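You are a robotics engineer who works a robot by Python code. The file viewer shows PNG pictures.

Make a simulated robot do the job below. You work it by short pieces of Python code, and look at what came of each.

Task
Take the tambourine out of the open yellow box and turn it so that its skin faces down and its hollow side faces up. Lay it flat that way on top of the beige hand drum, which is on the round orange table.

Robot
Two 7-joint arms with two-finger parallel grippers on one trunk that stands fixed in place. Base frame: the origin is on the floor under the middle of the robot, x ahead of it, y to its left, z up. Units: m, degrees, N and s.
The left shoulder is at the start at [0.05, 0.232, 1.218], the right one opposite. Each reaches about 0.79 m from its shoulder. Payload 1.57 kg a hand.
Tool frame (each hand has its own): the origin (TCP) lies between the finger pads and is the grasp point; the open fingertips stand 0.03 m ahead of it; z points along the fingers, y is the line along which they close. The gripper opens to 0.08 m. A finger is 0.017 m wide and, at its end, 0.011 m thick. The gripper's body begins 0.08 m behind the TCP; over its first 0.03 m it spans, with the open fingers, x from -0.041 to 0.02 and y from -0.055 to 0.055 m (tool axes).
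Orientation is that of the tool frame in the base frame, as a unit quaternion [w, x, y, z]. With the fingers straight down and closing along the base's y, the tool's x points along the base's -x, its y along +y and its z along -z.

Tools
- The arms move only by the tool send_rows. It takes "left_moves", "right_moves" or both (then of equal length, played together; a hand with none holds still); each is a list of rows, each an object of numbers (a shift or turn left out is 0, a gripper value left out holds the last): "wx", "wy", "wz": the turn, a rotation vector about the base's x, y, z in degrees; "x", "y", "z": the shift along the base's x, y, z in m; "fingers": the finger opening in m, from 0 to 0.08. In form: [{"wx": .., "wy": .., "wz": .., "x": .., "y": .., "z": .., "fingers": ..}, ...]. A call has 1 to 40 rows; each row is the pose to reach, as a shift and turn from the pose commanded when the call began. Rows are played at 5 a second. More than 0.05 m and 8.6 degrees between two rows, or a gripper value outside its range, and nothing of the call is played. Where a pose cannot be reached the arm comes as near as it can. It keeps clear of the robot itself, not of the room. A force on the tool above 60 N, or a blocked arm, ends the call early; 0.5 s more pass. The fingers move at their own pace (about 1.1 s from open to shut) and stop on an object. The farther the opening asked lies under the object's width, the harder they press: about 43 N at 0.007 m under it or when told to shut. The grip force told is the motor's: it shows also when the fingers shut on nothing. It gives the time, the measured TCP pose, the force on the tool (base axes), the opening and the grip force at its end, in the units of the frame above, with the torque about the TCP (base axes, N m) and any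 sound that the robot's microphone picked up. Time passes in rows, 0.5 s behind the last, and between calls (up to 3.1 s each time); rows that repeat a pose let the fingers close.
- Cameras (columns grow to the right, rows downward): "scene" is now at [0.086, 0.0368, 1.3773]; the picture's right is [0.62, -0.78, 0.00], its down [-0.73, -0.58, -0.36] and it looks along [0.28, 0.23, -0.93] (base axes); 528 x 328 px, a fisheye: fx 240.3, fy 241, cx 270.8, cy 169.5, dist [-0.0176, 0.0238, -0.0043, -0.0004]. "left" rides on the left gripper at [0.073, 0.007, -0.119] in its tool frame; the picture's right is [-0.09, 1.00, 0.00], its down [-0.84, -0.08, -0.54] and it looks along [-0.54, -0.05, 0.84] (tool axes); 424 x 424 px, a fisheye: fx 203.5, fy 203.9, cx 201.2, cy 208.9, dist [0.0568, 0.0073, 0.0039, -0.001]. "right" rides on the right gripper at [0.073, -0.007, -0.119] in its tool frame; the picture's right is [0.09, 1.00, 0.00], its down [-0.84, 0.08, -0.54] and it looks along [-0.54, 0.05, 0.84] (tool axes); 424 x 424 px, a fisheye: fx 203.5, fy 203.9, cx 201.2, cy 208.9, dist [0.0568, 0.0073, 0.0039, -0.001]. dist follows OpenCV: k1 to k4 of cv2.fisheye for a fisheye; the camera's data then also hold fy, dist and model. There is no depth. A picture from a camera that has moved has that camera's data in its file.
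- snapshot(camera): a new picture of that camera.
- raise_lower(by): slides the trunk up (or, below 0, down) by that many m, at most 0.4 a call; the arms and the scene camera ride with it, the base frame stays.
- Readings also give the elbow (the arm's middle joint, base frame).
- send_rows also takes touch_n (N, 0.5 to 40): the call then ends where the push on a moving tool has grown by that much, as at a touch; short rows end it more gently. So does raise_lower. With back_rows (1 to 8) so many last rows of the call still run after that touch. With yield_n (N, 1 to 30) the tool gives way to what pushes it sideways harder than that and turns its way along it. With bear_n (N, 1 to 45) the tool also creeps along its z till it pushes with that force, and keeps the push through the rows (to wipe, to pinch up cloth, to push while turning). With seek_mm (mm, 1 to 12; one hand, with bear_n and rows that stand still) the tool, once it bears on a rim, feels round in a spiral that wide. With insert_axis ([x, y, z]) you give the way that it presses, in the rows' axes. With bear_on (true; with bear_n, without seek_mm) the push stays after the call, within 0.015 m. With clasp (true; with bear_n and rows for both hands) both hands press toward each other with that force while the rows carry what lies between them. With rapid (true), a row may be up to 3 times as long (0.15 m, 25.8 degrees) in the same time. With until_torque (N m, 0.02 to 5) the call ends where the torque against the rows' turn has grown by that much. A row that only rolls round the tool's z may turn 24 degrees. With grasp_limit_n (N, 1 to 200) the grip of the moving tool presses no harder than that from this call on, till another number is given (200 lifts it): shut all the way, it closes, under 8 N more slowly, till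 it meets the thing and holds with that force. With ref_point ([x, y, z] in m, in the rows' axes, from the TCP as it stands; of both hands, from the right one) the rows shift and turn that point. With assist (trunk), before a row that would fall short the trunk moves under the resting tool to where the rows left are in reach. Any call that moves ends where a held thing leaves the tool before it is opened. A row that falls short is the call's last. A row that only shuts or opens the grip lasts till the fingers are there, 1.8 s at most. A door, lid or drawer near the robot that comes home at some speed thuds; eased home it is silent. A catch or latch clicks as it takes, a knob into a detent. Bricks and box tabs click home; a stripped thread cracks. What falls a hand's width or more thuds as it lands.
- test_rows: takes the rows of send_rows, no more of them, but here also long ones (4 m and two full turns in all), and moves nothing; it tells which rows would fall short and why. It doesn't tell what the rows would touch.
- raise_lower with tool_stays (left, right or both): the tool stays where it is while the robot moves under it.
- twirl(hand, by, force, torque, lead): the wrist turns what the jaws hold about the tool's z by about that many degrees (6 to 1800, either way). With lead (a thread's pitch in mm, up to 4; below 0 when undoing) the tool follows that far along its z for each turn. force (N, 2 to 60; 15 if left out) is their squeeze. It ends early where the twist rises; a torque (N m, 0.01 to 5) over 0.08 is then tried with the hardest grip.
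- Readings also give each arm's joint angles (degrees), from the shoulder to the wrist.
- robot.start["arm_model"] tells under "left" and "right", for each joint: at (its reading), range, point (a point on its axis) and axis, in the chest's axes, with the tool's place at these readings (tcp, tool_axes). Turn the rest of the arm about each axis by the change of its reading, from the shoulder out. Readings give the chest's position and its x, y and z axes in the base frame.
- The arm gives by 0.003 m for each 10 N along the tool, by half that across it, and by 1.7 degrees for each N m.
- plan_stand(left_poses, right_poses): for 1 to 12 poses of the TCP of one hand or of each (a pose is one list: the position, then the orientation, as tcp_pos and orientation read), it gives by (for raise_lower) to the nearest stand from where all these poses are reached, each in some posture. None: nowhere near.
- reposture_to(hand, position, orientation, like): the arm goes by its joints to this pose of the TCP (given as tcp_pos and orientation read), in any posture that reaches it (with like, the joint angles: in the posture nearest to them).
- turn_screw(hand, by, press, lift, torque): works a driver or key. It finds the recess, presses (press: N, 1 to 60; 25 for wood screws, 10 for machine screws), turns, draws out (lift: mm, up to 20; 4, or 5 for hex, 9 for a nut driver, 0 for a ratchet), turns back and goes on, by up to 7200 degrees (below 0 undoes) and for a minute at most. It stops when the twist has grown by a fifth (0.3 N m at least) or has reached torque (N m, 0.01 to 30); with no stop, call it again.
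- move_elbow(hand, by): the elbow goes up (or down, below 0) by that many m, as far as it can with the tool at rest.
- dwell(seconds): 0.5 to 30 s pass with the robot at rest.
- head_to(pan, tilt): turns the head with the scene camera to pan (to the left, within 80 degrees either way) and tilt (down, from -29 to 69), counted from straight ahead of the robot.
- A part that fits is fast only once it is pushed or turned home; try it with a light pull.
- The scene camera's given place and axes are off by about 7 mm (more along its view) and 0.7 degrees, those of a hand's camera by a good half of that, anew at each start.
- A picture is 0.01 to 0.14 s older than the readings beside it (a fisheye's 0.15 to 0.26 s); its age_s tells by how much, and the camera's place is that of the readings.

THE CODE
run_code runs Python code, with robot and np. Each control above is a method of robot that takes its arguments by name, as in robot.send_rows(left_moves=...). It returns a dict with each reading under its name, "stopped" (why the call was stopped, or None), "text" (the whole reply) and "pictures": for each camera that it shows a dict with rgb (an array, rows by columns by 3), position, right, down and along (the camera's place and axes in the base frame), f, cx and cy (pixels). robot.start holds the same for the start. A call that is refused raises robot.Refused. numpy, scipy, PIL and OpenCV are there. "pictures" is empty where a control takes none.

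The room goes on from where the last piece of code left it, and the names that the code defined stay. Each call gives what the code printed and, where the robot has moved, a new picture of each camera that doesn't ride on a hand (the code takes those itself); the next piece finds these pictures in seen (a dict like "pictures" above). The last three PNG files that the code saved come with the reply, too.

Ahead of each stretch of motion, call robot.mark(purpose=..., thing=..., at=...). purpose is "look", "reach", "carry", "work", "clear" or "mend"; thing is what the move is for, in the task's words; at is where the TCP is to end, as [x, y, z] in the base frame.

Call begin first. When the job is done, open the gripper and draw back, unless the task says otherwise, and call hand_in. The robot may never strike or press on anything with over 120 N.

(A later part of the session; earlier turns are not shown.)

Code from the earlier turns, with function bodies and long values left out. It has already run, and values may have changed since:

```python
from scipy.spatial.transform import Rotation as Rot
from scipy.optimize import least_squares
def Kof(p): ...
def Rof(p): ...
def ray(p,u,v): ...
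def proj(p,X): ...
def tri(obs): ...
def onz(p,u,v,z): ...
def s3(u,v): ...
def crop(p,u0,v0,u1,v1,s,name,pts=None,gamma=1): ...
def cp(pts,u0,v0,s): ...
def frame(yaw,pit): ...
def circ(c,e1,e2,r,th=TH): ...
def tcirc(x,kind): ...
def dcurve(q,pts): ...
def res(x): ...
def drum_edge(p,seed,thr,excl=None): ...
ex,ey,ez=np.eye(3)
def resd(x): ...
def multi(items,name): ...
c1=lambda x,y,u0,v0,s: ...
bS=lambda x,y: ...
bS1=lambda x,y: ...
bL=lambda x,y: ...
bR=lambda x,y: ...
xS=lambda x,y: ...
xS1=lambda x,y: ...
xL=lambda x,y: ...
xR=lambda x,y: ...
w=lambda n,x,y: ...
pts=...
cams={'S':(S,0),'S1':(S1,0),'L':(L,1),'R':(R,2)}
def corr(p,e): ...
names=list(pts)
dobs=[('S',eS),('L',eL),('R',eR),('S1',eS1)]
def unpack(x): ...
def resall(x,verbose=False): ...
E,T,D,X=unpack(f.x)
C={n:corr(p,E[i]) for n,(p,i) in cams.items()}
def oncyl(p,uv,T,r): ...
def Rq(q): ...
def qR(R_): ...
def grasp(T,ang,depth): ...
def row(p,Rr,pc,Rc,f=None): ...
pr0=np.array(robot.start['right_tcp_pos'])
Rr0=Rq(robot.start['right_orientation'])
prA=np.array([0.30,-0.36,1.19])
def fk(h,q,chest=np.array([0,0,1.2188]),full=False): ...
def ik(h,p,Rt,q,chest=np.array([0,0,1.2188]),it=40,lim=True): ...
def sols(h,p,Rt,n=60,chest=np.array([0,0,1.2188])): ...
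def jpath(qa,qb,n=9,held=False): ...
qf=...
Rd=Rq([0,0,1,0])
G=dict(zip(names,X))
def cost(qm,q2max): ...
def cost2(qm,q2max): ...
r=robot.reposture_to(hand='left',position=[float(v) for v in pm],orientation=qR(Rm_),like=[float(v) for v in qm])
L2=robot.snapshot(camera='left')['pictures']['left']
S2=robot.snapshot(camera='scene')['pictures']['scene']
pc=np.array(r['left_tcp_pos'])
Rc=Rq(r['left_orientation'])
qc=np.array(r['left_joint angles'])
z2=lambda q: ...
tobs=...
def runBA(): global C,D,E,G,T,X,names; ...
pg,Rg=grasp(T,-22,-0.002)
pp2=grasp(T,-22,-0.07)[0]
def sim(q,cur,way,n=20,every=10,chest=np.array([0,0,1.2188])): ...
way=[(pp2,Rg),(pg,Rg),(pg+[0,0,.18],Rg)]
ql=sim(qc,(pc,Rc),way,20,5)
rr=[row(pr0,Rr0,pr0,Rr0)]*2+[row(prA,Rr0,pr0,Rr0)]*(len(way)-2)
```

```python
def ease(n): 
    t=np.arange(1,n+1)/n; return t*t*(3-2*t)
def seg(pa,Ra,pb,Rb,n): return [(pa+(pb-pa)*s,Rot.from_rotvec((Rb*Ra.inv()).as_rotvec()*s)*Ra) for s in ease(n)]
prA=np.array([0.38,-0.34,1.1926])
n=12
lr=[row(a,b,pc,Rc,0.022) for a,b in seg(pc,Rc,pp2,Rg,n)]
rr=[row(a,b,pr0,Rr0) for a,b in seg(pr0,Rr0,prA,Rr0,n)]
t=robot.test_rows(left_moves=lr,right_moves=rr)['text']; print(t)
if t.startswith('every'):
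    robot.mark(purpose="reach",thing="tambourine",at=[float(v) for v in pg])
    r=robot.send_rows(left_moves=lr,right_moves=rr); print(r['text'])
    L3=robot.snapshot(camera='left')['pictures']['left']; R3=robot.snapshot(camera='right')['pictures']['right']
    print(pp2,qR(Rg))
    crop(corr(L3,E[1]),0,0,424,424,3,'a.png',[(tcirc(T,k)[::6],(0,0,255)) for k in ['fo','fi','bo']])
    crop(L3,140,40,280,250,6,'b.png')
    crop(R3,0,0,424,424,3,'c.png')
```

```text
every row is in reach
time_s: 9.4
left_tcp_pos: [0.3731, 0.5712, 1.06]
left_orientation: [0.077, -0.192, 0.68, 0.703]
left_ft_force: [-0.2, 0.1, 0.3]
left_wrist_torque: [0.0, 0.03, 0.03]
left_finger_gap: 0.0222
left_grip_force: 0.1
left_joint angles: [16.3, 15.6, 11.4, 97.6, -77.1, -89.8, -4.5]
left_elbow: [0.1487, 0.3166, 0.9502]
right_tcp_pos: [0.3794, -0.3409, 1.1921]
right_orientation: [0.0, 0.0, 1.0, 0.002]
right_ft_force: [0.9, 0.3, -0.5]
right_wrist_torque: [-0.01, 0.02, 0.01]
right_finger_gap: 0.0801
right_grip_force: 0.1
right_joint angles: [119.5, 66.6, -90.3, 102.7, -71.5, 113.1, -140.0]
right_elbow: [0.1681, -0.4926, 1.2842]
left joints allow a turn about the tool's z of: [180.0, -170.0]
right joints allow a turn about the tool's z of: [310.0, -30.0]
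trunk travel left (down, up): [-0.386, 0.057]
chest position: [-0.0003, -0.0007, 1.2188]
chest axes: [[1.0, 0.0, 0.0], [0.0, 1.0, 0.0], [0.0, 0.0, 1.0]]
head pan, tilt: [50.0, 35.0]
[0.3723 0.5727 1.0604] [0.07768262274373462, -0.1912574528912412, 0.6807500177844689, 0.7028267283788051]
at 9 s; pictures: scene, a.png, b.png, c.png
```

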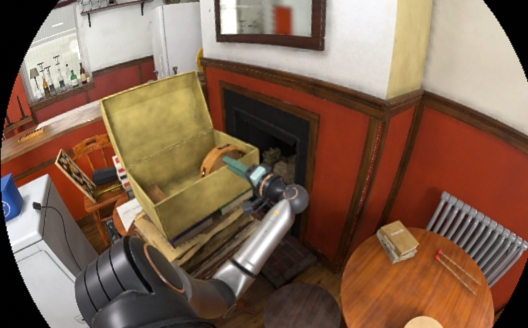

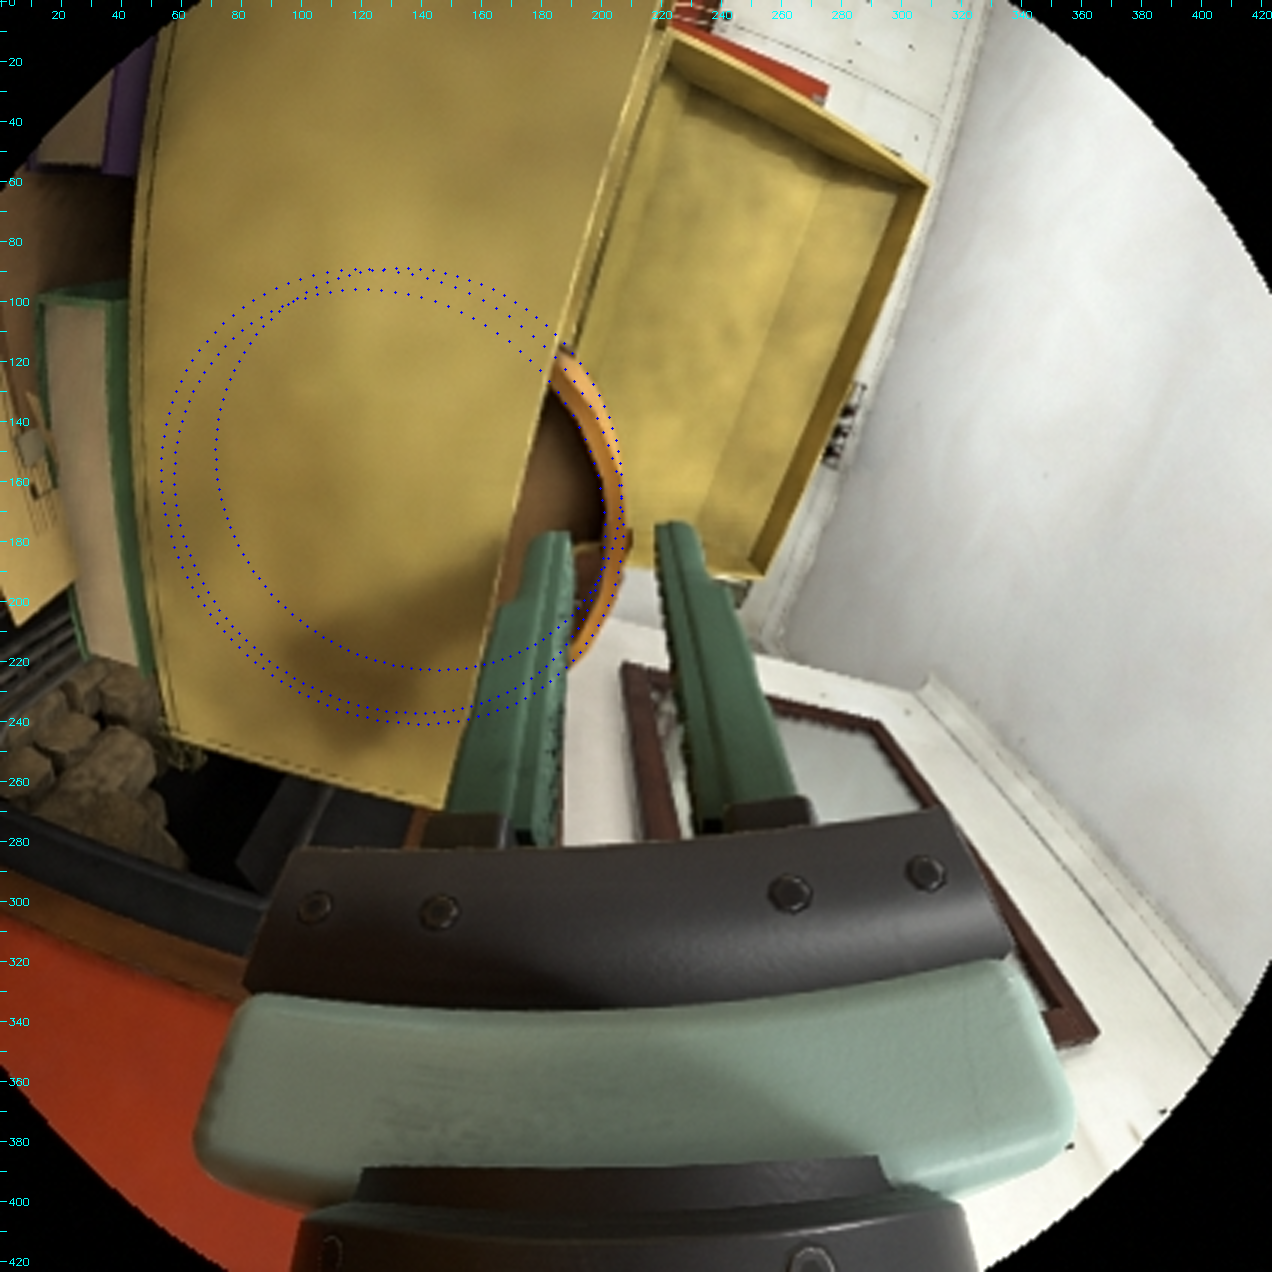

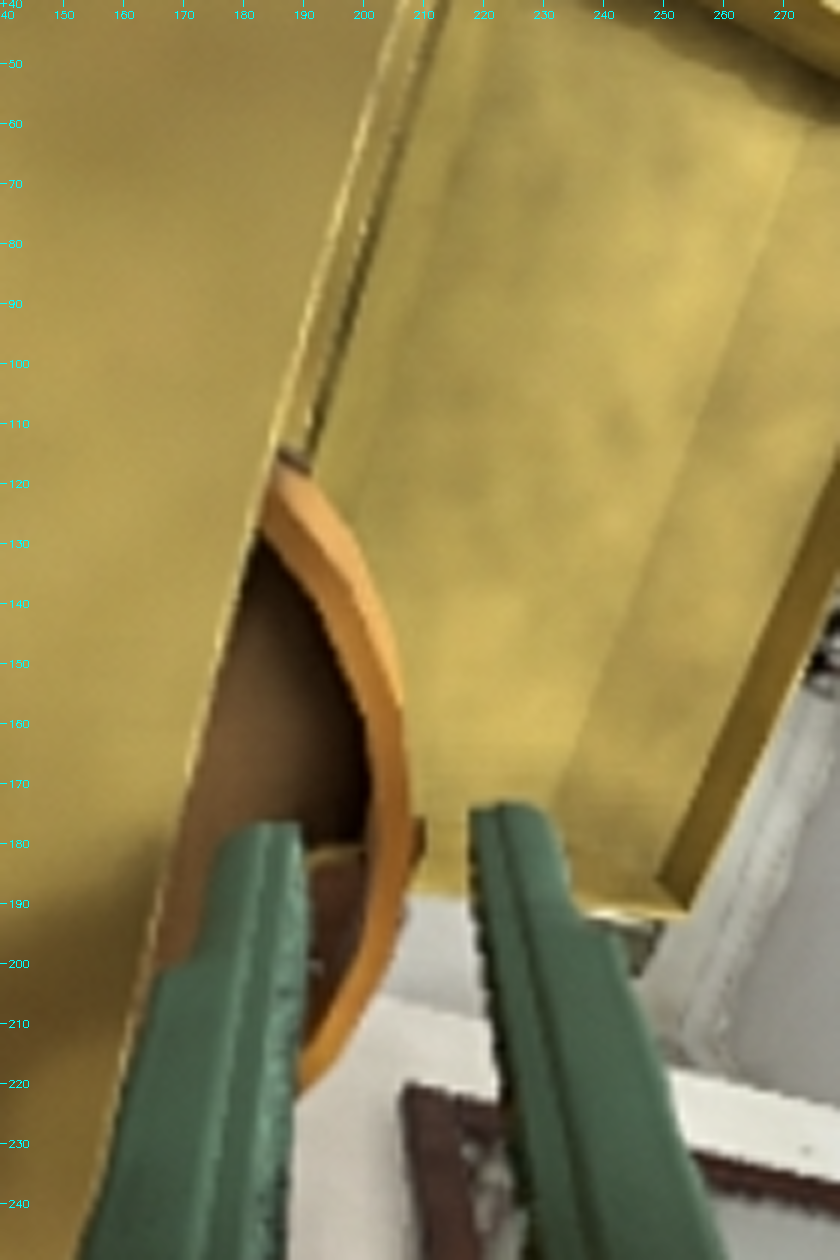

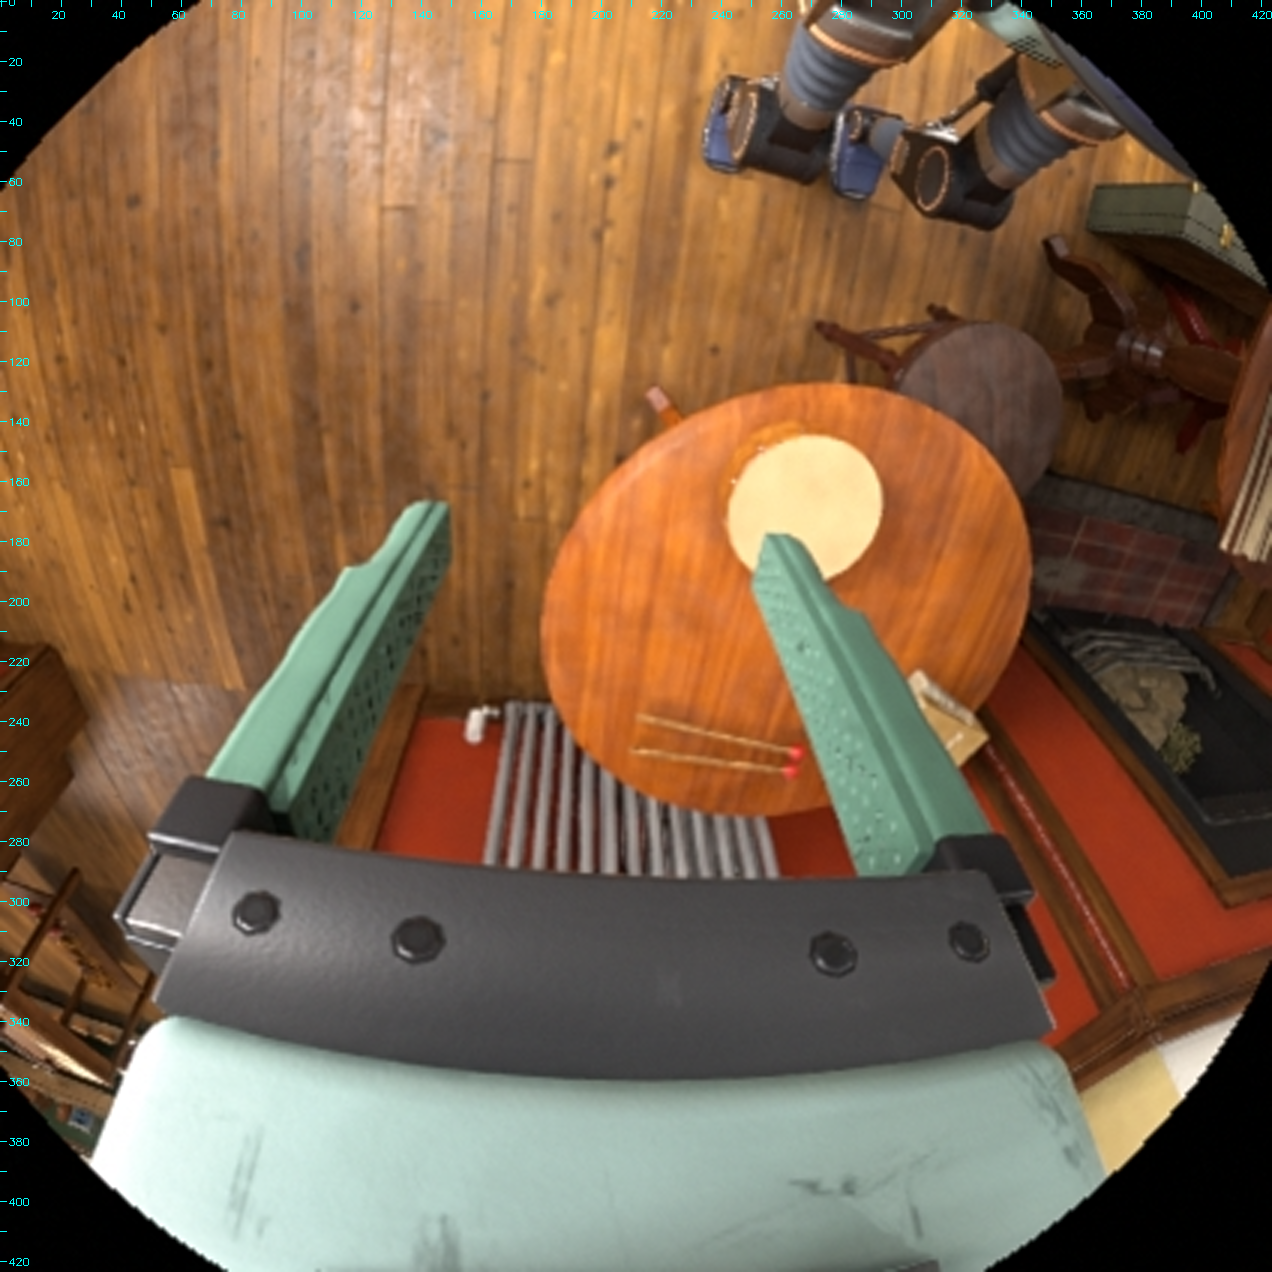

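```python
cams['L3']=(L3,1); cams['R3']=(R3,2)
z3=lambda q: cp(q,140,40,6)
tobs+=[('L3','fi',z3([(265,535),(315,600),(345,665),(366,725),(371,790),(369,850),(363,930),(342,990),(310,1045)])),
('L3','fo',z3([(285,495),(335,570),(372,640),(400,710),(409,790),(408,870),(395,950),(365,1015),(325,1078)]))]
dobs.append(('R3',cp([(820,434),(780,440),(745,466),(728,505),(733,545),(830,579),(862,555),(881,515),(877,472),(853,444)],0,0,3)))
pts['boxft'].append(w('L3',443,810)); pts['boxfb'].append(w('L3',163,737)); pts['lid'].append(w('L3',765,577)); pts['gr1'].append(w('L3',40,295))
pts['m1'].append(w('R3',790,771)); pts['m2'].append(w('R3',796,753)); pts['bk5'].append(w('R3',918,671))
runBA()
pc=np.array(r['left_tcp_pos']); Rc=Rq(r['left_orientation']); qc=np.array(r['left_joint angles'])
for q in [(301,822),(240,825),(470,808),(535,804),(155,972),(615,935)]:
    d=Rc.inv().apply(ray(C['L3'],*z3([q])[0])); o=Rc.inv().apply(C['L3']['position']-pc)
    print(q,o+d*(0.0085-o[0])/d[0])
pg_old,Rg_cmd=pg,Rg
pg,Rg2=grasp(T,-22,-0.001); print(pg_old,pg,Rc.inv().apply(pg-pc))
ql=sim(qc,(pc,Rc),[(pg,Rg),(pg+[0,0,.18],Rg)],10,10)
for psi in [0,20,45]:
    Rf=Rot.from_euler('z',psi,degrees=True)*Rd; pf=D[:3]+Rf.apply([0,0.087,-0.041])
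    qf,e=ik('left',pf+[0,0,.25],Rf,[86,-3,-90,67,87,-88,115])
    way=[(pg,Rg),(pg+[0,0,.18],Rg)]
    for s in [.2,.4,.6,.8,1]:
        p,Rt=fk('left',ql+(qf-ql)*s); way.append((p,Rot.from_matrix(Rt)))
    way.append((pf+[0,0,.19],Rf))
    print(psi,qf,robot.test_rows(left_moves=[row(a,b,pp2,Rg) for a,b in way])['text'])
    print('straight',robot.test_rows(left_moves=[row(a,b,pp2,Rg) for a,b in way[:2]+way[-2:]])['text'])
```

```text
boxft S2 [-1.435  -0.2341]
gr1 L3 [-1.1019 -0.5563]
L fo [ 2.1  1.2  0.2 -0.6 -0.2  0.4  0.4  0.   0.   0.1  0.3  0.1]
L fi [ 1.8  0.3  0.1 -0.4 -0.4  0.3  0.2  0.2 -0.1  0.   0.5]
L bo [-0.2 -0.8 -1.  -0.3  0.1  0.2  0.5  0.4  0.6]
S1 fi [ 0.   0.1 -0.3 -0.1  0.1 -0.6]
S1 fo [ 0.7 -0.4 -1.1]
S1 bo [-0.  -0.1 -0.3 -0.3 -0.3]
S fi [-0.1 -0.3 -0.1 -0.2 -0.2 -0.8]
S bo [-0.2  0.1 -0.  -0.5 -0.9]
L2 fo [ 0.7 -0.2  0.1 -0.4  0.  -0.3 -0.2 -1.1 -0.5 -0.  -0.1  0.   0.1]
L2 fi [-0.2  0.7 -0.1  0.1 -0.5 -0.3  0.   0.2  0.1 -0.3 -0.4 -0.4]
L2 bo [-0.1  0.5  0.2  0.4  0.3 -0.1 -0.4 -0.4]
L2 bi [ 0.1  0.  -0.6 -1.2]
L3 fi [-0.4  0.4  0.3  0.6 -0.3 -0.7  0.5  0.7  0.8]
L3 fo [-0.2 -0.7 -0.4  0.4 -0.1  0.1  0.9  0.6  1.1]
[[ 0.0034 -0.0037 -0.0031  0.0074 -0.0143 -0.0025]
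 [-0.004  -0.0009 -0.0048 -0.0051 -0.0024  0.0055]
 [ 0.0005  0.0011  0.0045 -0.0067 -0.0007 -0.0066]]
[0.395  0.6468 0.9813 0.1661 0.0158 0.09   0.0398 0.0062]
[9.5173 0.9065]
[ 0.5169 -0.1243  0.7507  0.083 ]
0.6776900626202171
{'boxfb': array([0.5177, 0.6503, 0.8863]), 'boxft': array([0.5171, 0.6513, 1.0267]), 'boxnb': array([0.1276, 0.5905, 0.8837]), 'boxnt': array([0.1304, 0.5902, 1.0263]), 'sl1': array([0.317 , 0.6456, 1.0347]), 'sl2': array([0.3145, 0.6583, 1.0341]), 'lid': array([0.4574, 0.9822, 1.2652])}
(301, 822) [ 0.0085 -0.0109  0.0314]
(240, 825) [ 0.0085 -0.0195  0.0324]
(470, 808) [0.0085 0.0123 0.031 ]
(535, 804) [0.0085 0.0212 0.0305]
(155, 972) [ 0.0085 -0.0257 -0.0061]
(615, 935) [ 0.0085  0.0257 -0.0066]
[0.3612 0.6397 1.0604] [0.3631 0.6404 1.0619] [-0.0021  0.0011  0.0699]
    [ 16.  22.  18.  92. -70. -83.  -2.] 0.0 [0.14 0.35 0.96]
    [ 37.  30.  16. 100. -65. -88. -31.] 0.0 [0.22 0.38 1.03]
0 [ 92.6393  -4.8232 -87.1567  51.1383  90.3984 -93.6799  56.0406] every row is in reach
straight left hand would fall short: row 3, 4 (row 3: the arm would meet the robot's body; short by 0.404 m and 52.0 degrees; another posture of the arm reaches the last pose; with assist the robot looks for a place from which the rows are in reach)
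20 [ 92.4105  -1.6493 -86.8329  62.0227  90.6697 -93.8561  83.7621] every row is in reach
straight left hand would fall short: row 3, 4 (row 3: the arm would meet the robot's body; short by 0.42 m and 52.0 degrees; another posture of the arm reaches the last pose; with assist the robot looks for a place from which the rows are in reach)
45 [ 92.1403  -2.523  -86.3325  68.2098  90.6524 -94.0989 115.8261] every row is in reach
straight left hand would fall short: row 3, 4 (row 3: the arm would meet the robot's body; short by 0.436 m and 53.0 degrees; another posture of the arm reaches the last pose; with assist the robot looks for a place from which the rows are in reach)
at 9 s; pictures: scene
```

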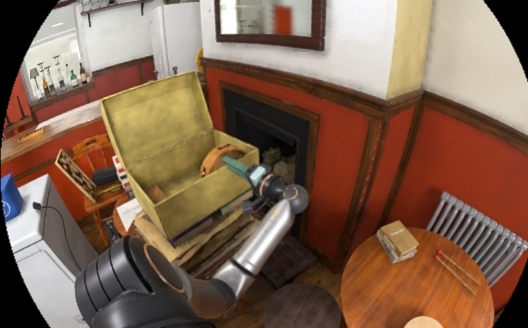

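```python
robot.mark(purpose="reach",thing="tambourine",at=[float(v) for v in pg])
r=robot.send_rows(left_moves=[row(a,b,pp2,Rg) for a,b in seg(pp2,Rg,pg,Rg,7)]); print(r['text'])
L4=robot.snapshot(camera='left')['pictures']['left']; S4=robot.snapshot(camera='scene')['pictures']['scene']
crop(corr(L4,E[1]),100,60,300,330,4,'a.png',[(tcirc(T,k)[::6],(0,0,255)) for k in ['fo','fi','bo']])
crop(S4,170,110,290,210,8,'b.png')
```

```text
time_s: 11.1
left_tcp_pos: [0.3633, 0.6396, 1.0625]
left_orientation: [0.079, -0.194, 0.678, 0.705]
left_ft_force: [-0.2, -0.5, -0.5]
left_wrist_torque: [-0.02, -0.01, -0.01]
left_finger_gap: 0.0222
left_grip_force: 0.1
left_joint angles: [16.3, 21.7, 18.1, 92.1, -71.0, -82.6, -1.9]
left_elbow: [0.1451, 0.3487, 0.9615]
right_tcp_pos: [0.38, -0.3414, 1.1918]
right_orientation: [0.0, 0.0, 1.0, 0.001]
right_ft_force: [-0.1, -1.3, 0.2]
right_wrist_torque: [-0.01, -0.01, -0.01]
right_finger_gap: 0.0801
right_grip_force: 0.0
right_joint angles: [119.5, 66.5, -90.3, 102.7, -71.5, 113.1, -139.9]
right_elbow: [0.1681, -0.4926, 1.2842]
left joints allow a turn about the tool's z of: [200.0, -170.0]
trunk travel left (down, up): [-0.386, 0.057]
chest position: [-0.0003, -0.0007, 1.2188]
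chest axes: [[1.0, 0.0, 0.0], [0.0, 1.0, 0.0], [0.0, 0.0, 1.0]]
head pan, tilt: [50.0, 35.0]
at 11 s; pictures: scene, a.png, b.png
```

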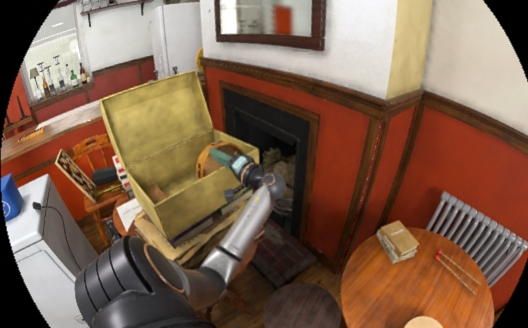

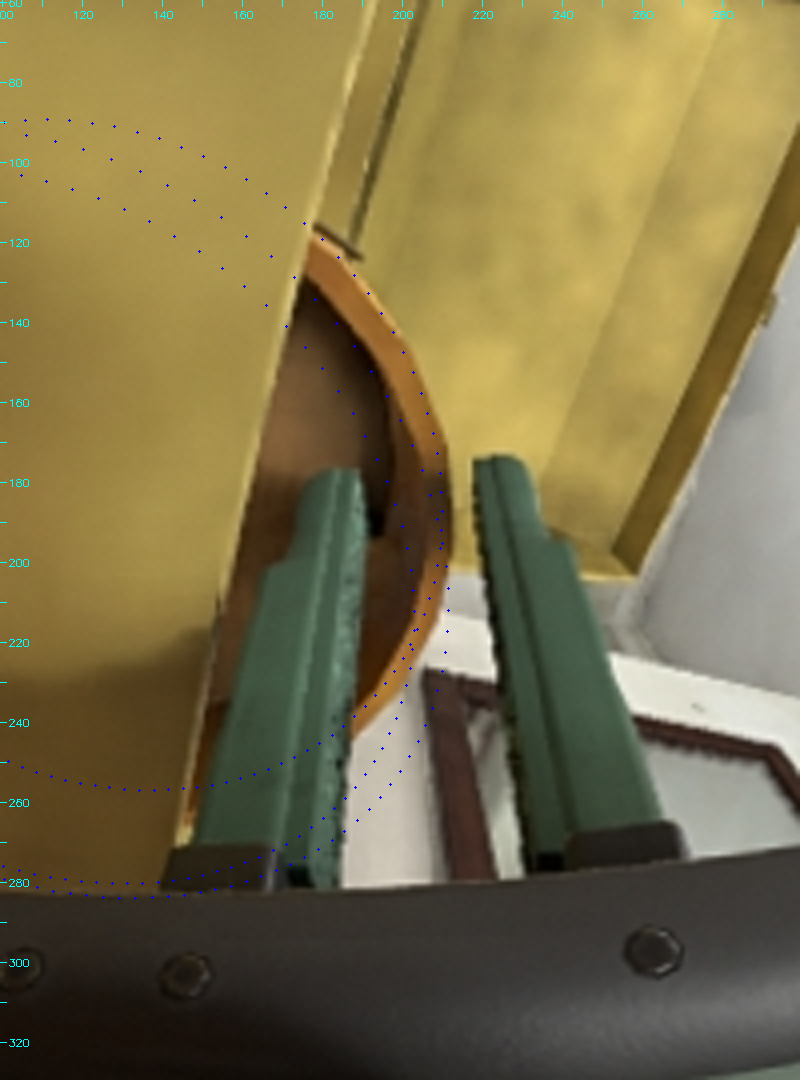

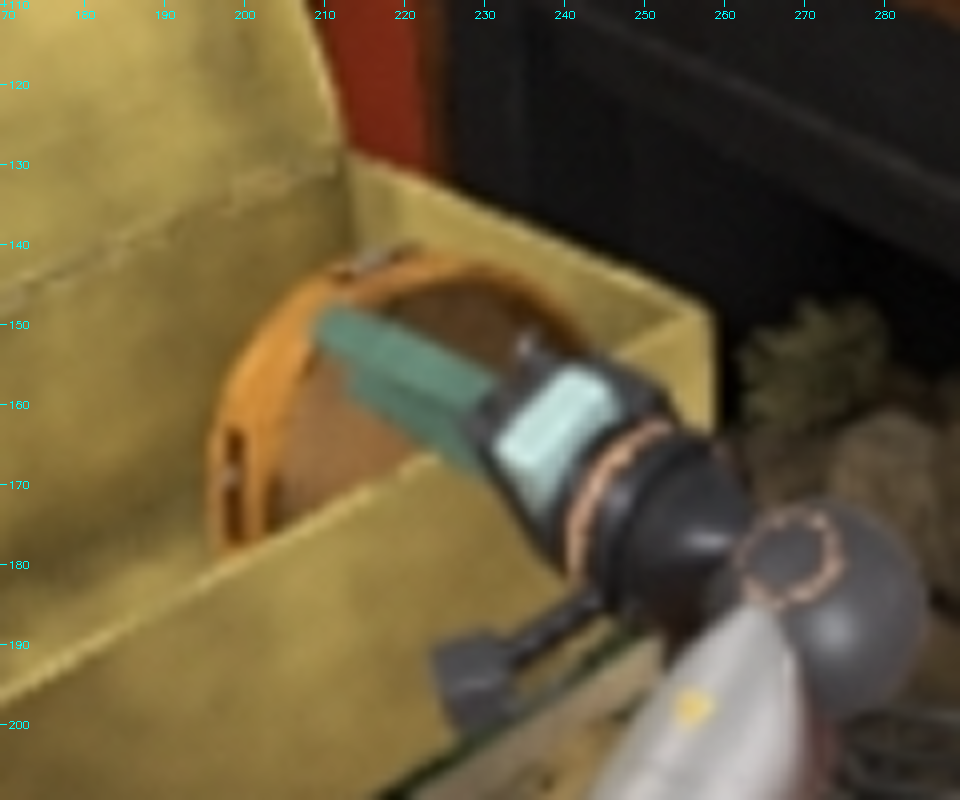

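```python
a_=robot.snapshot(camera='left'); L5=a_['pictures']['left']; S5=robot.snapshot(camera='scene')['pictures']['scene']
print(a_['text'])
crop(L5,130,100,270,290,6,'a.png')
crop(S5,170,110,290,210,8,'b.png')
crop(L4,130,100,270,290,6,'c.png')
```

```text
taken
at 11 s; pictures: a.png, b.png, c.png
```

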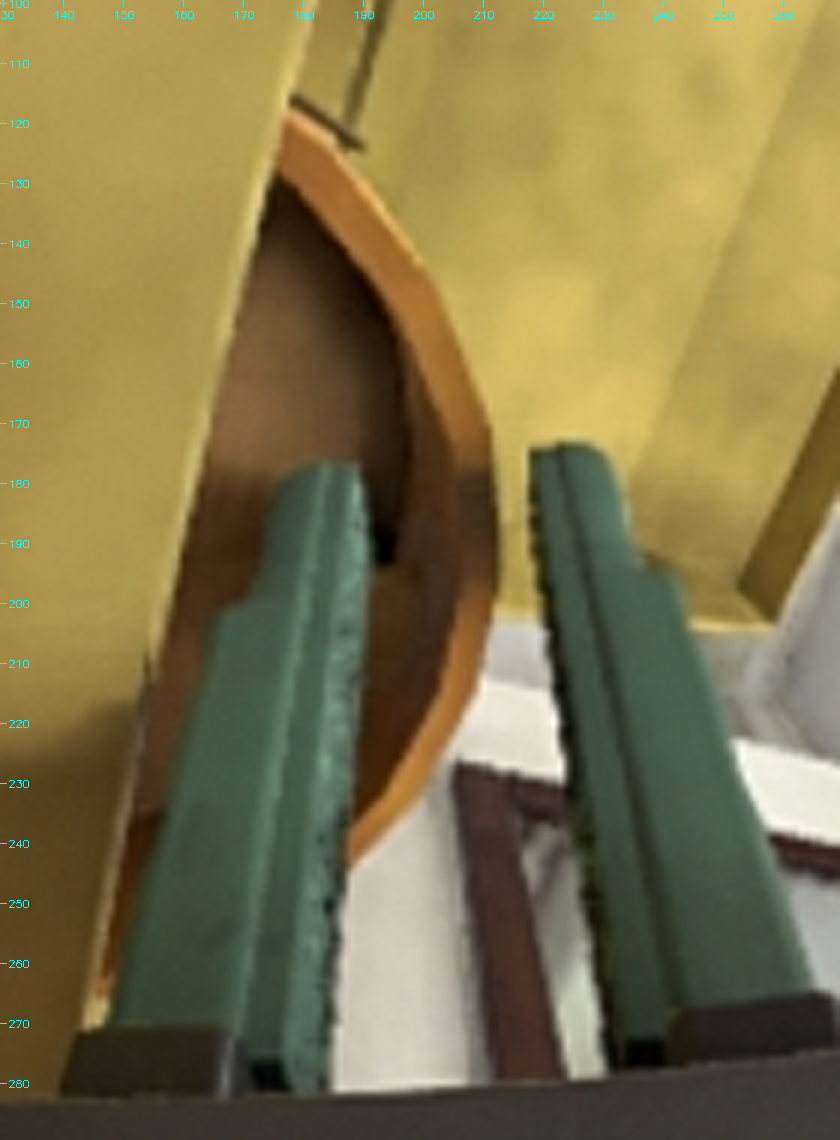

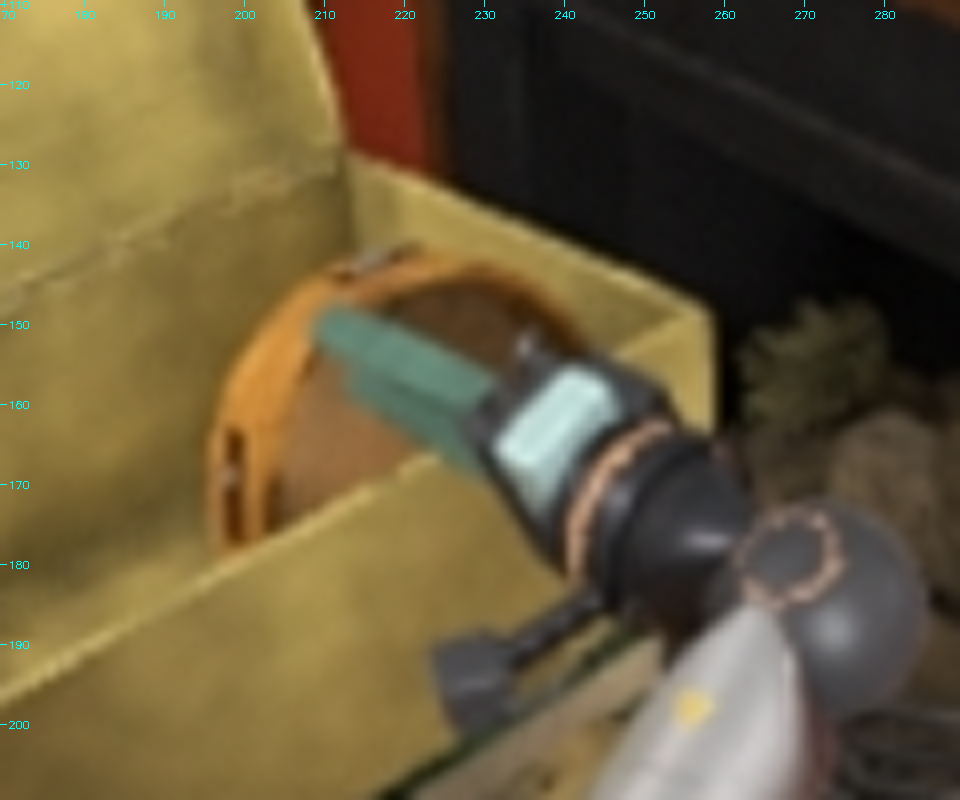

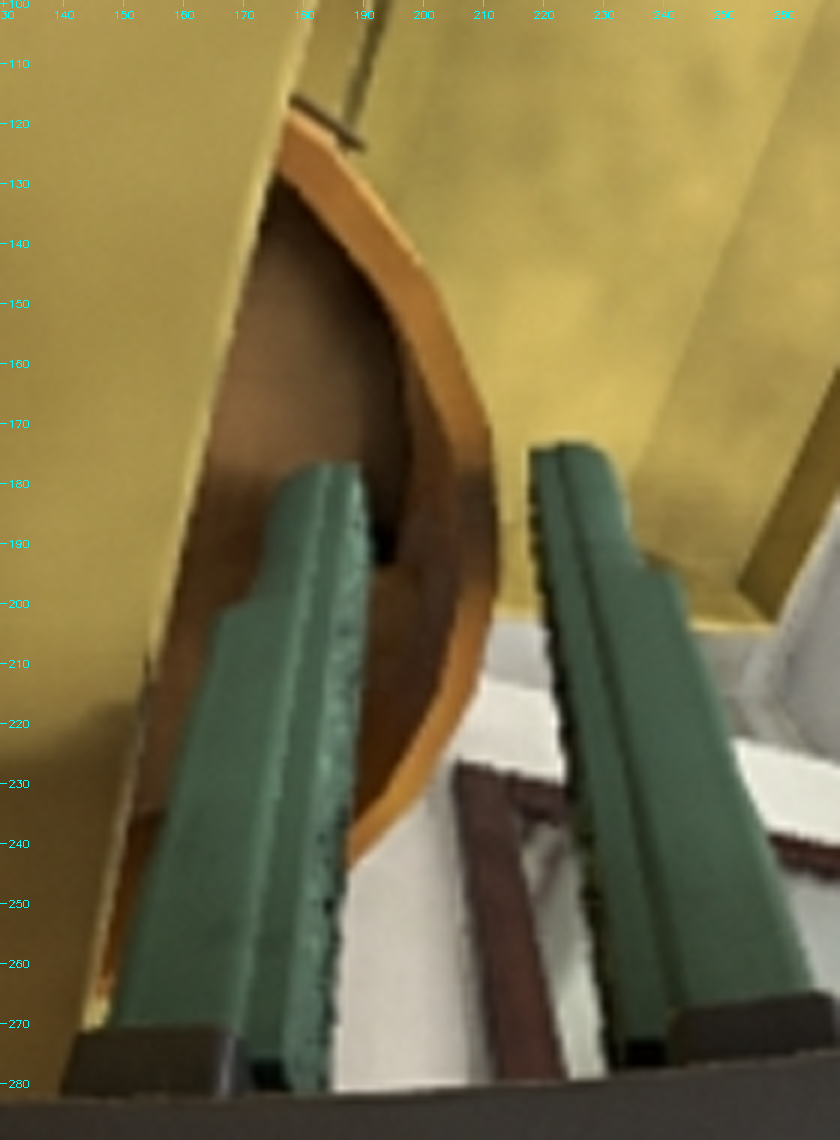

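```python
z5=lambda q: cp(q,130,100,6); y5=lambda q: cp(q,170,110,8)
CL5=corr(L5,E[1]); CS5=corr(S5,E[0])
o5=[(CL5,'fo',z5([(300,122),(335,158),(385,228),(430,290),(462,360),(488,430),(497,500),(497,570),(488,640),(478,690),(428,785),(360,858)])),
(CL5,'fi',z5([(282,178),(340,242),(390,305),(425,375),(449,440),(457,510),(459,575),(442,685),(393,775),(358,820)])),
(CL5,'bi',z5([(402,370),(412,450),(400,540)])),
(CS5,'bo',y5([(211,545),(207,470),(217,405),(250,345),(300,292),(335,264)])),
(CS5,'fi',y5([(267,515),(272,450),(300,385),(400,293),(450,278),(500,281),(545,305),(575,340)])),
(CS5,'fo',y5([(510,273),(555,300),(585,335)]))]
def fitpose(o,T_):
    def rs(x): 
        t=np.concatenate([x,T_[5:]]); return np.concatenate([dcurve(proj(p,tcirc(t,k)),q) for p,k,q in o])
    f=least_squares(rs,T_[:5],x_scale=0.01,loss='soft_l1'); return np.concatenate([f.x,T_[5:]]),f.fun
T5,fun=fitpose(o5,T+np.array([0,.012,0.004,0,-.14,0,0,0])); print(T5,np.degrees(T5[3:5]),np.round(fun,1))
pc=np.array(r['left_tcp_pos']); Rc=Rq(r['left_orientation'])
def cyl(X_,T_):
    a,e1,e2=frame(T_[3],T_[4]); q=X_-T_[:3]; return np.degrees(np.arctan2(q@e1,q@e2)),np.hypot(q@e1,q@e2),q@a
for x_ in(-.0085,.0085):
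    for y_ in(-.022,-.011,.011,.022): print(x_,y_,np.array(cyl(pc+Rc.apply([x_,y_,.03]),T5)),np.array(cyl(pc+Rc.apply([x_,y_,.03]),T)))
for T_ in (T,T5):
    b=tcirc(T_,'bo'); print(b[b[:,2].argmin()])
crop(CL5,130,100,270,290,6,'a.png',[(tcirc(T5,k)[::4],(0,0,255)) for k in ['fo','fi','bi']])
crop(CS5,170,110,290,210,8,'b.png',[(tcirc(T5,k)[::6],(0,0,255)) for k in ['fo','fi','bo']])
```

```text
[ 0.3926  0.6669  0.9863  0.1382 -0.1847  0.09    0.0398  0.0062] [  7.9189 -10.5824] [ 0.5  0.1 -1.2 -0.5 -0.6  0.2 -0.1 -0.2  0.   0.7  0.3 -0.8 -0.1 -0.4
  0.4  0.4  0.8  0.1  0.2  0.8 -0.1 -0.4 -0.2  0.1 -0.1  0.5  0.   0.3
 -0.3 -0.5  0.1  0.3  0.5  0.1 -0.4 -0.2  0.1  0.3  0.4 -0.4 -0.2  0.2]
-0.0085 -0.022 [-16.3223   0.0622  -0.0035] [-14.3078   0.0659   0.0293]
-0.0085 -0.011 [-17.2745   0.0729  -0.0055] [-15.4579   0.0768   0.0294]
-0.0085 0.011 [-18.528    0.0945  -0.0096] [-16.9939   0.0987   0.0296]
-0.0085 0.022 [-18.9623   0.1053  -0.0117] [-17.5318   0.1096   0.0297]
0.0085 -0.022 [-31.9407   0.0627  -0.0027] [-29.1553   0.0657   0.0292]
0.0085 -0.011 [-30.5952   0.0734  -0.0048] [-28.1823   0.0766   0.0293]
0.0085 0.011 [-28.8157   0.0949  -0.0089] [-26.8849   0.0985   0.0295]
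0.0085 0.022 [-28.1974   0.1056  -0.0109] [-26.4311   0.1095   0.0296]
[0.3882 0.6874 0.8919]
[0.3895 0.6893 0.8905]
at 11 s; pictures: a.png, b.png
```

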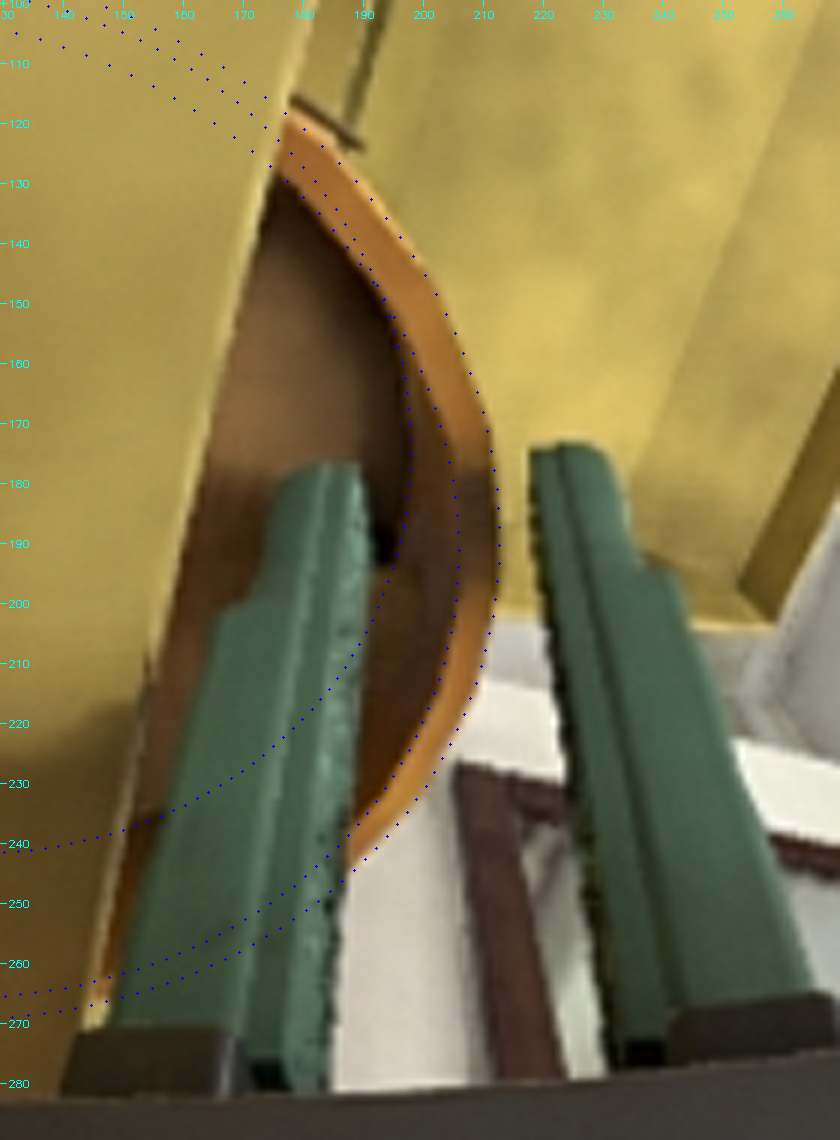

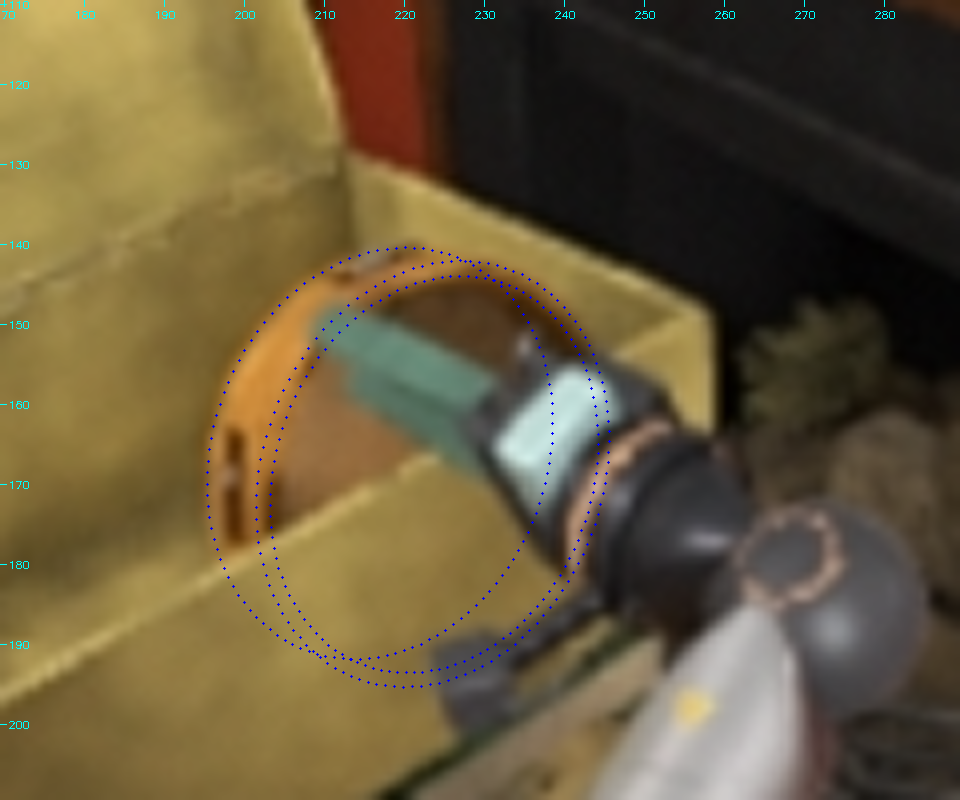

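```python
def topgrasp(T_,ang,rad):
    a,e1,e2=frame(T_[3],0); an=np.radians(ang); u=np.sin(an)*e1+np.cos(an)*e2
    return T_[:3]+a*T_[6]/2+u*rad, Rot.from_matrix(np.stack([np.cross(a,-u),a,-u],1))
def final(az,off=0.025,rad=0.092,h=0.0):
    z=np.array([np.cos(np.radians(az)),np.sin(np.radians(az)),0]); y=-ez
    return D[:3]-z*(off+rad)+ez*(0.02+h), Rot.from_matrix(np.stack([np.cross(y,z),y,z],1))
def show(nm,a,b,n=50,chest=np.array([0,0,1.2188])):
    print(nm,a); last=None
    for q in sols('left',a,b,n,chest):
        if q[5]<0 and (last is None or np.abs(q-last).max()>6): print('  ',np.round(q),np.round(fk('left',q,chest,full=True)[2][3],2)); last=q
for ang in [0,-20]:
    a_,b_=topgrasp(T,ang,0.092); show(f'g{ang}',a_,b_); show('lift',a_+[0,0,.16],b_)
for az in [-30,-45,-60]: show(f'fin{az}',*final(az))
```

```text
g0 [0.3917 0.6664 1.0733]
   [ 106.   31.   99.   41. -112.  -89.  -62.] [0.28 0.4  1.28]
   [  91.   32.   73.   41.  -78. -102.  -63.] [0.29 0.41 1.23]
   [ 127.   67. -142.   41.  112.  -89.  -23.] [0.16 0.5  1.28]
   [  84.   70.  -60.   41.   69. -105.  -23.] [0.17 0.5  1.22]
   [  91.   71.  -71.   41.   76. -103.  -22.] [0.16 0.5  1.23]
   [-66. 109.  66.  41.  96. -95. -21.] [0.16 0.5  1.26]
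   [-51. 114.  32.  41. 116. -88. -23.] [0.16 0.5  1.29]
   [-46. 122.   5.  41. 139. -81. -29.] [0.18 0.48 1.31]
   [-47. 131. -18.  41. 164. -76. -37.] [0.2  0.46 1.33]
   [ -55.  140.  -42.   41. -164.  -76.  -48.] [0.24 0.43 1.33]
lift [0.3917 0.6664 1.2333]
g-20 [0.3607 0.6612 1.0677]
   [ 90.  24.  81.  75. -67. -98. -86.] [0.31 0.37 1.22]
   [ 124.   26.  109.   75. -110.  -66.  -87.] [0.27 0.38 1.36]
   [ 154.   41.  132.   75. -164.  -45.  -61.] [0.16 0.44 1.4 ]
   [-34.  81.  54.  75.  82. -87. -13.] [0.04 0.53 1.19]
   [-65.  83.  78.  75.  88. -82. -12.] [0.04 0.53 1.21]
   [ 75.  97. -69.  75.  94. -77. -12.] [0.03 0.53 1.23]
   [ 158.  100. -135.   75.   79.  -90.  -13.] [0.05 0.52 1.18]
   [ 170.  103. -142.   75.   74.  -93.  -14.] [0.06 0.52 1.16]
   [ -26.  139.  -48.   75. -164.  -45.  -61.] [0.16 0.44 1.4 ]
lift [0.3607 0.6612 1.2277]
   [ 135.   24.   95.   59. -118.  -86.  -73.] [0.24 0.37 1.4 ]
   [ 159.   32.  126.   59. -164.  -71.  -54.] [0.15 0.4  1.44]
   [ 156.   81. -122.   59.   86. -104.  -16.] [0.09 0.52 1.27]
   [ 107.   81.  -60.   59.   72. -112.  -17.] [0.11 0.52 1.25]
   [ -37.   98.   74.   59.   82. -106.  -16.] [0.09 0.52 1.27]
   [ -63.   98.  107.   59.   75. -110.  -17.] [0.1  0.52 1.25]
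   [ -8. 137. -35.  59. 164. -71. -38.] [0.1  0.44 1.42]
fin-30 [ 0.4155 -0.0658  0.7707]
   [ -7. -13. -22.  60. 163. -31. -89.] [0.03 0.16 0.93]
   [  -2.   -4.  -38.   60. -164.  -31. -109.] [0.05 0.2  0.93]
   [  -1.   -3.  -42.   60. -156.  -31. -113.] [0.06 0.21 0.93]
   [  44.   -1. -134.   60.  -54.  -77. -128.] [0.24 0.21 1.  ]
fin-45 [ 0.4341 -0.0416  0.7707]
   [ -3. -17.   1.  60. 106. -47. -46.] [0.06 0.15 0.94]
   [  1.  -0. -29.  60. 149. -33. -63.] [0.07 0.22 0.92]
   [  4.   4. -37.  60. 164. -31. -71.] [0.09 0.24 0.93]
   [  10.   10.  -54.   60. -164.  -31.  -89.] [0.11 0.27 0.93]
   [  43.   12. -120.   60.  -85.  -58. -116.] [0.24 0.28 1.  ]
   [  19.   14.  -72.   60. -135.  -36. -104.] [0.15 0.29 0.95]
fin-60 [ 0.4584 -0.023   0.7707]
   [ 54. -22. 146.  48. -22. -89. -73.] [0.26 0.13 1.04]
   [ 15. -22.  34.  48.  69. -74. -38.] [0.14 0.13 0.95]
   [ 54. -21. 147.  48. -23. -89. -73.] [0.26 0.13 1.04]
   [ 10.  -8.  -0.  48. 102. -59. -37.] [0.12 0.19 0.94]
   [ 11.  -3. -11.  48. 114. -54. -39.] [0.12 0.21 0.93]
   [  53.    7. -142.   48.  -89.  -65.  -90.] [0.27 0.25 1.03]
   [ 19.  11. -51.  48. 164. -43. -56.] [0.16 0.27 0.95]
   [  45.   13. -119.   48. -113.  -55.  -88.] [0.25 0.28 1.01]
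   [  41.   15. -107.   48. -125.  -51.  -85.] [0.23 0.29 1.  ]
   [  28.   15.  -75.   48. -164.  -43.  -70.] [0.19 0.29 0.97]
   [  40.   15. -104.   48. -128.  -50.  -84.] [0.23 0.29 0.99]
   [  34.   16.  -90.   48. -145.  -46.  -78.] [0.21 0.29 0.98]
at 11 s; pictures: none, as the robot has not moved
```

```python
import time
def slerp(Ra,Rb,s): return Rot.from_rotvec((Rb*Ra.inv()).as_rotvec()*s)*Ra
pcmd,Rcmd=pg.copy(),Rg
def regrip_way(ang):
    a4,b4=topgrasp(T,ang,0.092); a3,_=topgrasp(T,ang,0.145)
    w1=pcmd-Rcmd.apply([0,0,.045]); Rm=slerp(Rcmd,b4,.5)
    w2=(pcmd+a4)/2-Rm.apply([0,0,.07])
    return [(w1,Rcmd),(w2,Rm),(a3,b4),(a4,b4),(a4+[0,0,.165],b4)]
def tst(way,p_=None,R_=None):
    return robot.test_rows(left_moves=[row(a,b,pcmd if p_ is None else p_,Rcmd if R_ is None else R_) for a,b in way])['text']
t0=time.time()
for ang in [-22]:
    W=regrip_way(ang); print(ang,tst(W))
    for az in [-45,-60,-80]:
        pf,Rf=final(az)
        for mid,fr in [([0.42,0.45,1.2],0.3),([0.5,0.4,1.15],0.3),([0.35,0.4,1.1],0.3),([0.42,0.4,1.15],0.6)]:
            w_=W+[(np.array(mid),slerp(W[-1][1],Rf,fr)),(pf+[0,0,.08],Rf),(pf,Rf)]
            print(az,mid,fr,tst(w_)[:150])
print(time.time()-t0)
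ql=sim(np.array(r['left_joint angles']),(pcmd,Rcmd),W,10,10)
```

```text
-22 every row is in reach
-45 [0.42, 0.45, 1.2] 0.3 left hand would fall short: row 7, 8 (row 7: joint 2, 3 at its end (1 is at the shoulder); short by 0.267 m and 30.0 degrees; another posture of the a
-45 [0.5, 0.4, 1.15] 0.3 left hand would fall short: row 7, 8 (row 7: joint 2, 3 at its end (1 is at the shoulder); short by 0.269 m and 33.0 degrees; another posture of the a
-45 [0.35, 0.4, 1.1] 0.3 left hand would fall short: row 7, 8 (row 7: joint 2, 3 at its end (1 is at the shoulder); short by 0.256 m and 33.0 degrees; another posture of the a
-45 [0.42, 0.4, 1.15] 0.6 left hand would fall short: row 7, 8 (row 7: joint 2, 3 at its end (1 is at the shoulder); short by 0.245 m and 17.0 degrees; another posture of the a
-60 [0.42, 0.45, 1.2] 0.3 left hand would fall short: row 7, 8 (row 7: joint 2, 3 at its end (1 is at the shoulder); short by 0.19 m and 20.0 degrees; another posture of the ar
-60 [0.5, 0.4, 1.15] 0.3 left hand would fall short: row 7, 8 (row 7: joint 2, 3 at its end (1 is at the shoulder); short by 0.178 m and 22.0 degrees; another posture of the a
-60 [0.35, 0.4, 1.1] 0.3 left hand would fall short: row 7, 8 (row 7: joint 2, 3 at its end (1 is at the shoulder); short by 0.191 m and 25.0 degrees; another posture of the a
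-60 [0.42, 0.4, 1.15] 0.6 left hand would fall short: row 7, 8 (row 7: joint 2, 3 at its end (1 is at the shoulder); short by 0.166 m and 12.0 degrees; another posture of the a
-80 [0.42, 0.45, 1.2] 0.3 left hand would fall short: row 8 (row 8: the arm is stretched; short by 0.033 m and 0.0 degrees; the last pose is in reach with the trunk moved by -0
-80 [0.5, 0.4, 1.15] 0.3 left hand would fall short: row 8 (row 8: the arm is stretched; short by 0.033 m and 0.0 degrees; the last pose is in reach with the trunk moved by -0
-80 [0.35, 0.4, 1.1] 0.3 left hand would fall short: row 8 (row 8: the arm is stretched; short by 0.033 m and 0.0 degrees; the last pose is in reach with the trunk moved by -0
-80 [0.42, 0.4, 1.15] 0.6 left hand would fall short: row 8 (row 8: the arm is stretched; short by 0.033 m and 0.0 degrees; the last pose is in reach with the trunk moved by -0
12.099602937698364
    [ 16.  18.  14.  96. -75. -87.  -4.] 0.0 [0.15 0.33 0.96]
    [  35.   18.   34.  115.  -36. -107.  -47.] 0.0 [0.22 0.34 1.  ]
    [  82.   28.   66.   79.  -52. -115.  -83.] 0.0 [0.3  0.39 1.19]
    [  77.   26.   72.   78.  -49. -109.  -81.] 0.0 [0.3  0.38 1.17]
    [ 104.   31.   56.   62.  -64. -115.  -75.] 0.0 [0.28 0.4  1.29]
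at 11 s; pictures: scene
```

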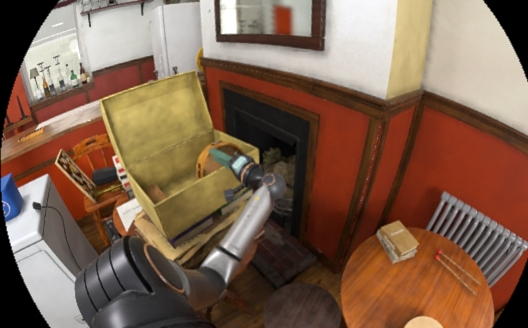

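```python
w1=pcmd-Rcmd.apply([0,0,.048])
robot.mark(purpose="mend",thing="tambourine",at=[float(v) for v in w1])
r=robot.send_rows(left_moves=[row(a,b,pcmd,Rcmd) for a,b in seg(pcmd,Rcmd,w1,Rcmd,8)]); print(r['text']); pcmd=w1
L6=robot.snapshot(camera='left')['pictures']['left']; S6=robot.snapshot(camera='scene')['pictures']['scene']
crop(corr(L6,E[1]),130,80,270,270,6,'a.png',[(tcirc(T,k)[::6],(0,0,255)) for k in ['fo','fi','bo']])
crop(corr(S6,E[0]),170,110,290,210,8,'b.png',[(tcirc(T,k)[::6],(0,0,255)) for k in ['fo','fi','bo']])
```

```text
time_s: 13.0
left_tcp_pos: [0.3713, 0.5935, 1.0614]
left_orientation: [0.079, -0.193, 0.678, 0.705]
left_ft_force: [-0.3, -0.2, -0.9]
left_wrist_torque: [-0.04, -0.01, -0.03]
left_finger_gap: 0.0222
left_grip_force: 0.1
left_joint angles: [16.5, 17.2, 13.7, 95.9, -75.6, -87.2, -3.5]
left_elbow: [0.149, 0.3212, 0.9584]
right_tcp_pos: [0.38, -0.3415, 1.1918]
right_orientation: [0.0, 0.0, 1.0, 0.001]
right_ft_force: [0.0, 0.0, -0.6]
right_wrist_torque: [0.0, -0.03, 0.02]
right_finger_gap: 0.0801
right_grip_force: 0.1
right_joint angles: [119.5, 66.5, -90.3, 102.7, -71.5, 113.1, -139.9]
right_elbow: [0.1681, -0.4926, 1.2842]
left joints allow a turn about the tool's z of: [180.0, -170.0]
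trunk travel left (down, up): [-0.386, 0.057]
chest position: [-0.0003, -0.0007, 1.2188]
chest axes: [[1.0, 0.0, 0.0], [0.0, 1.0, 0.0], [0.0, 0.0, 1.0]]
head pan, tilt: [50.0, 35.0]
at 13 s; pictures: scene, a.png, b.png
```

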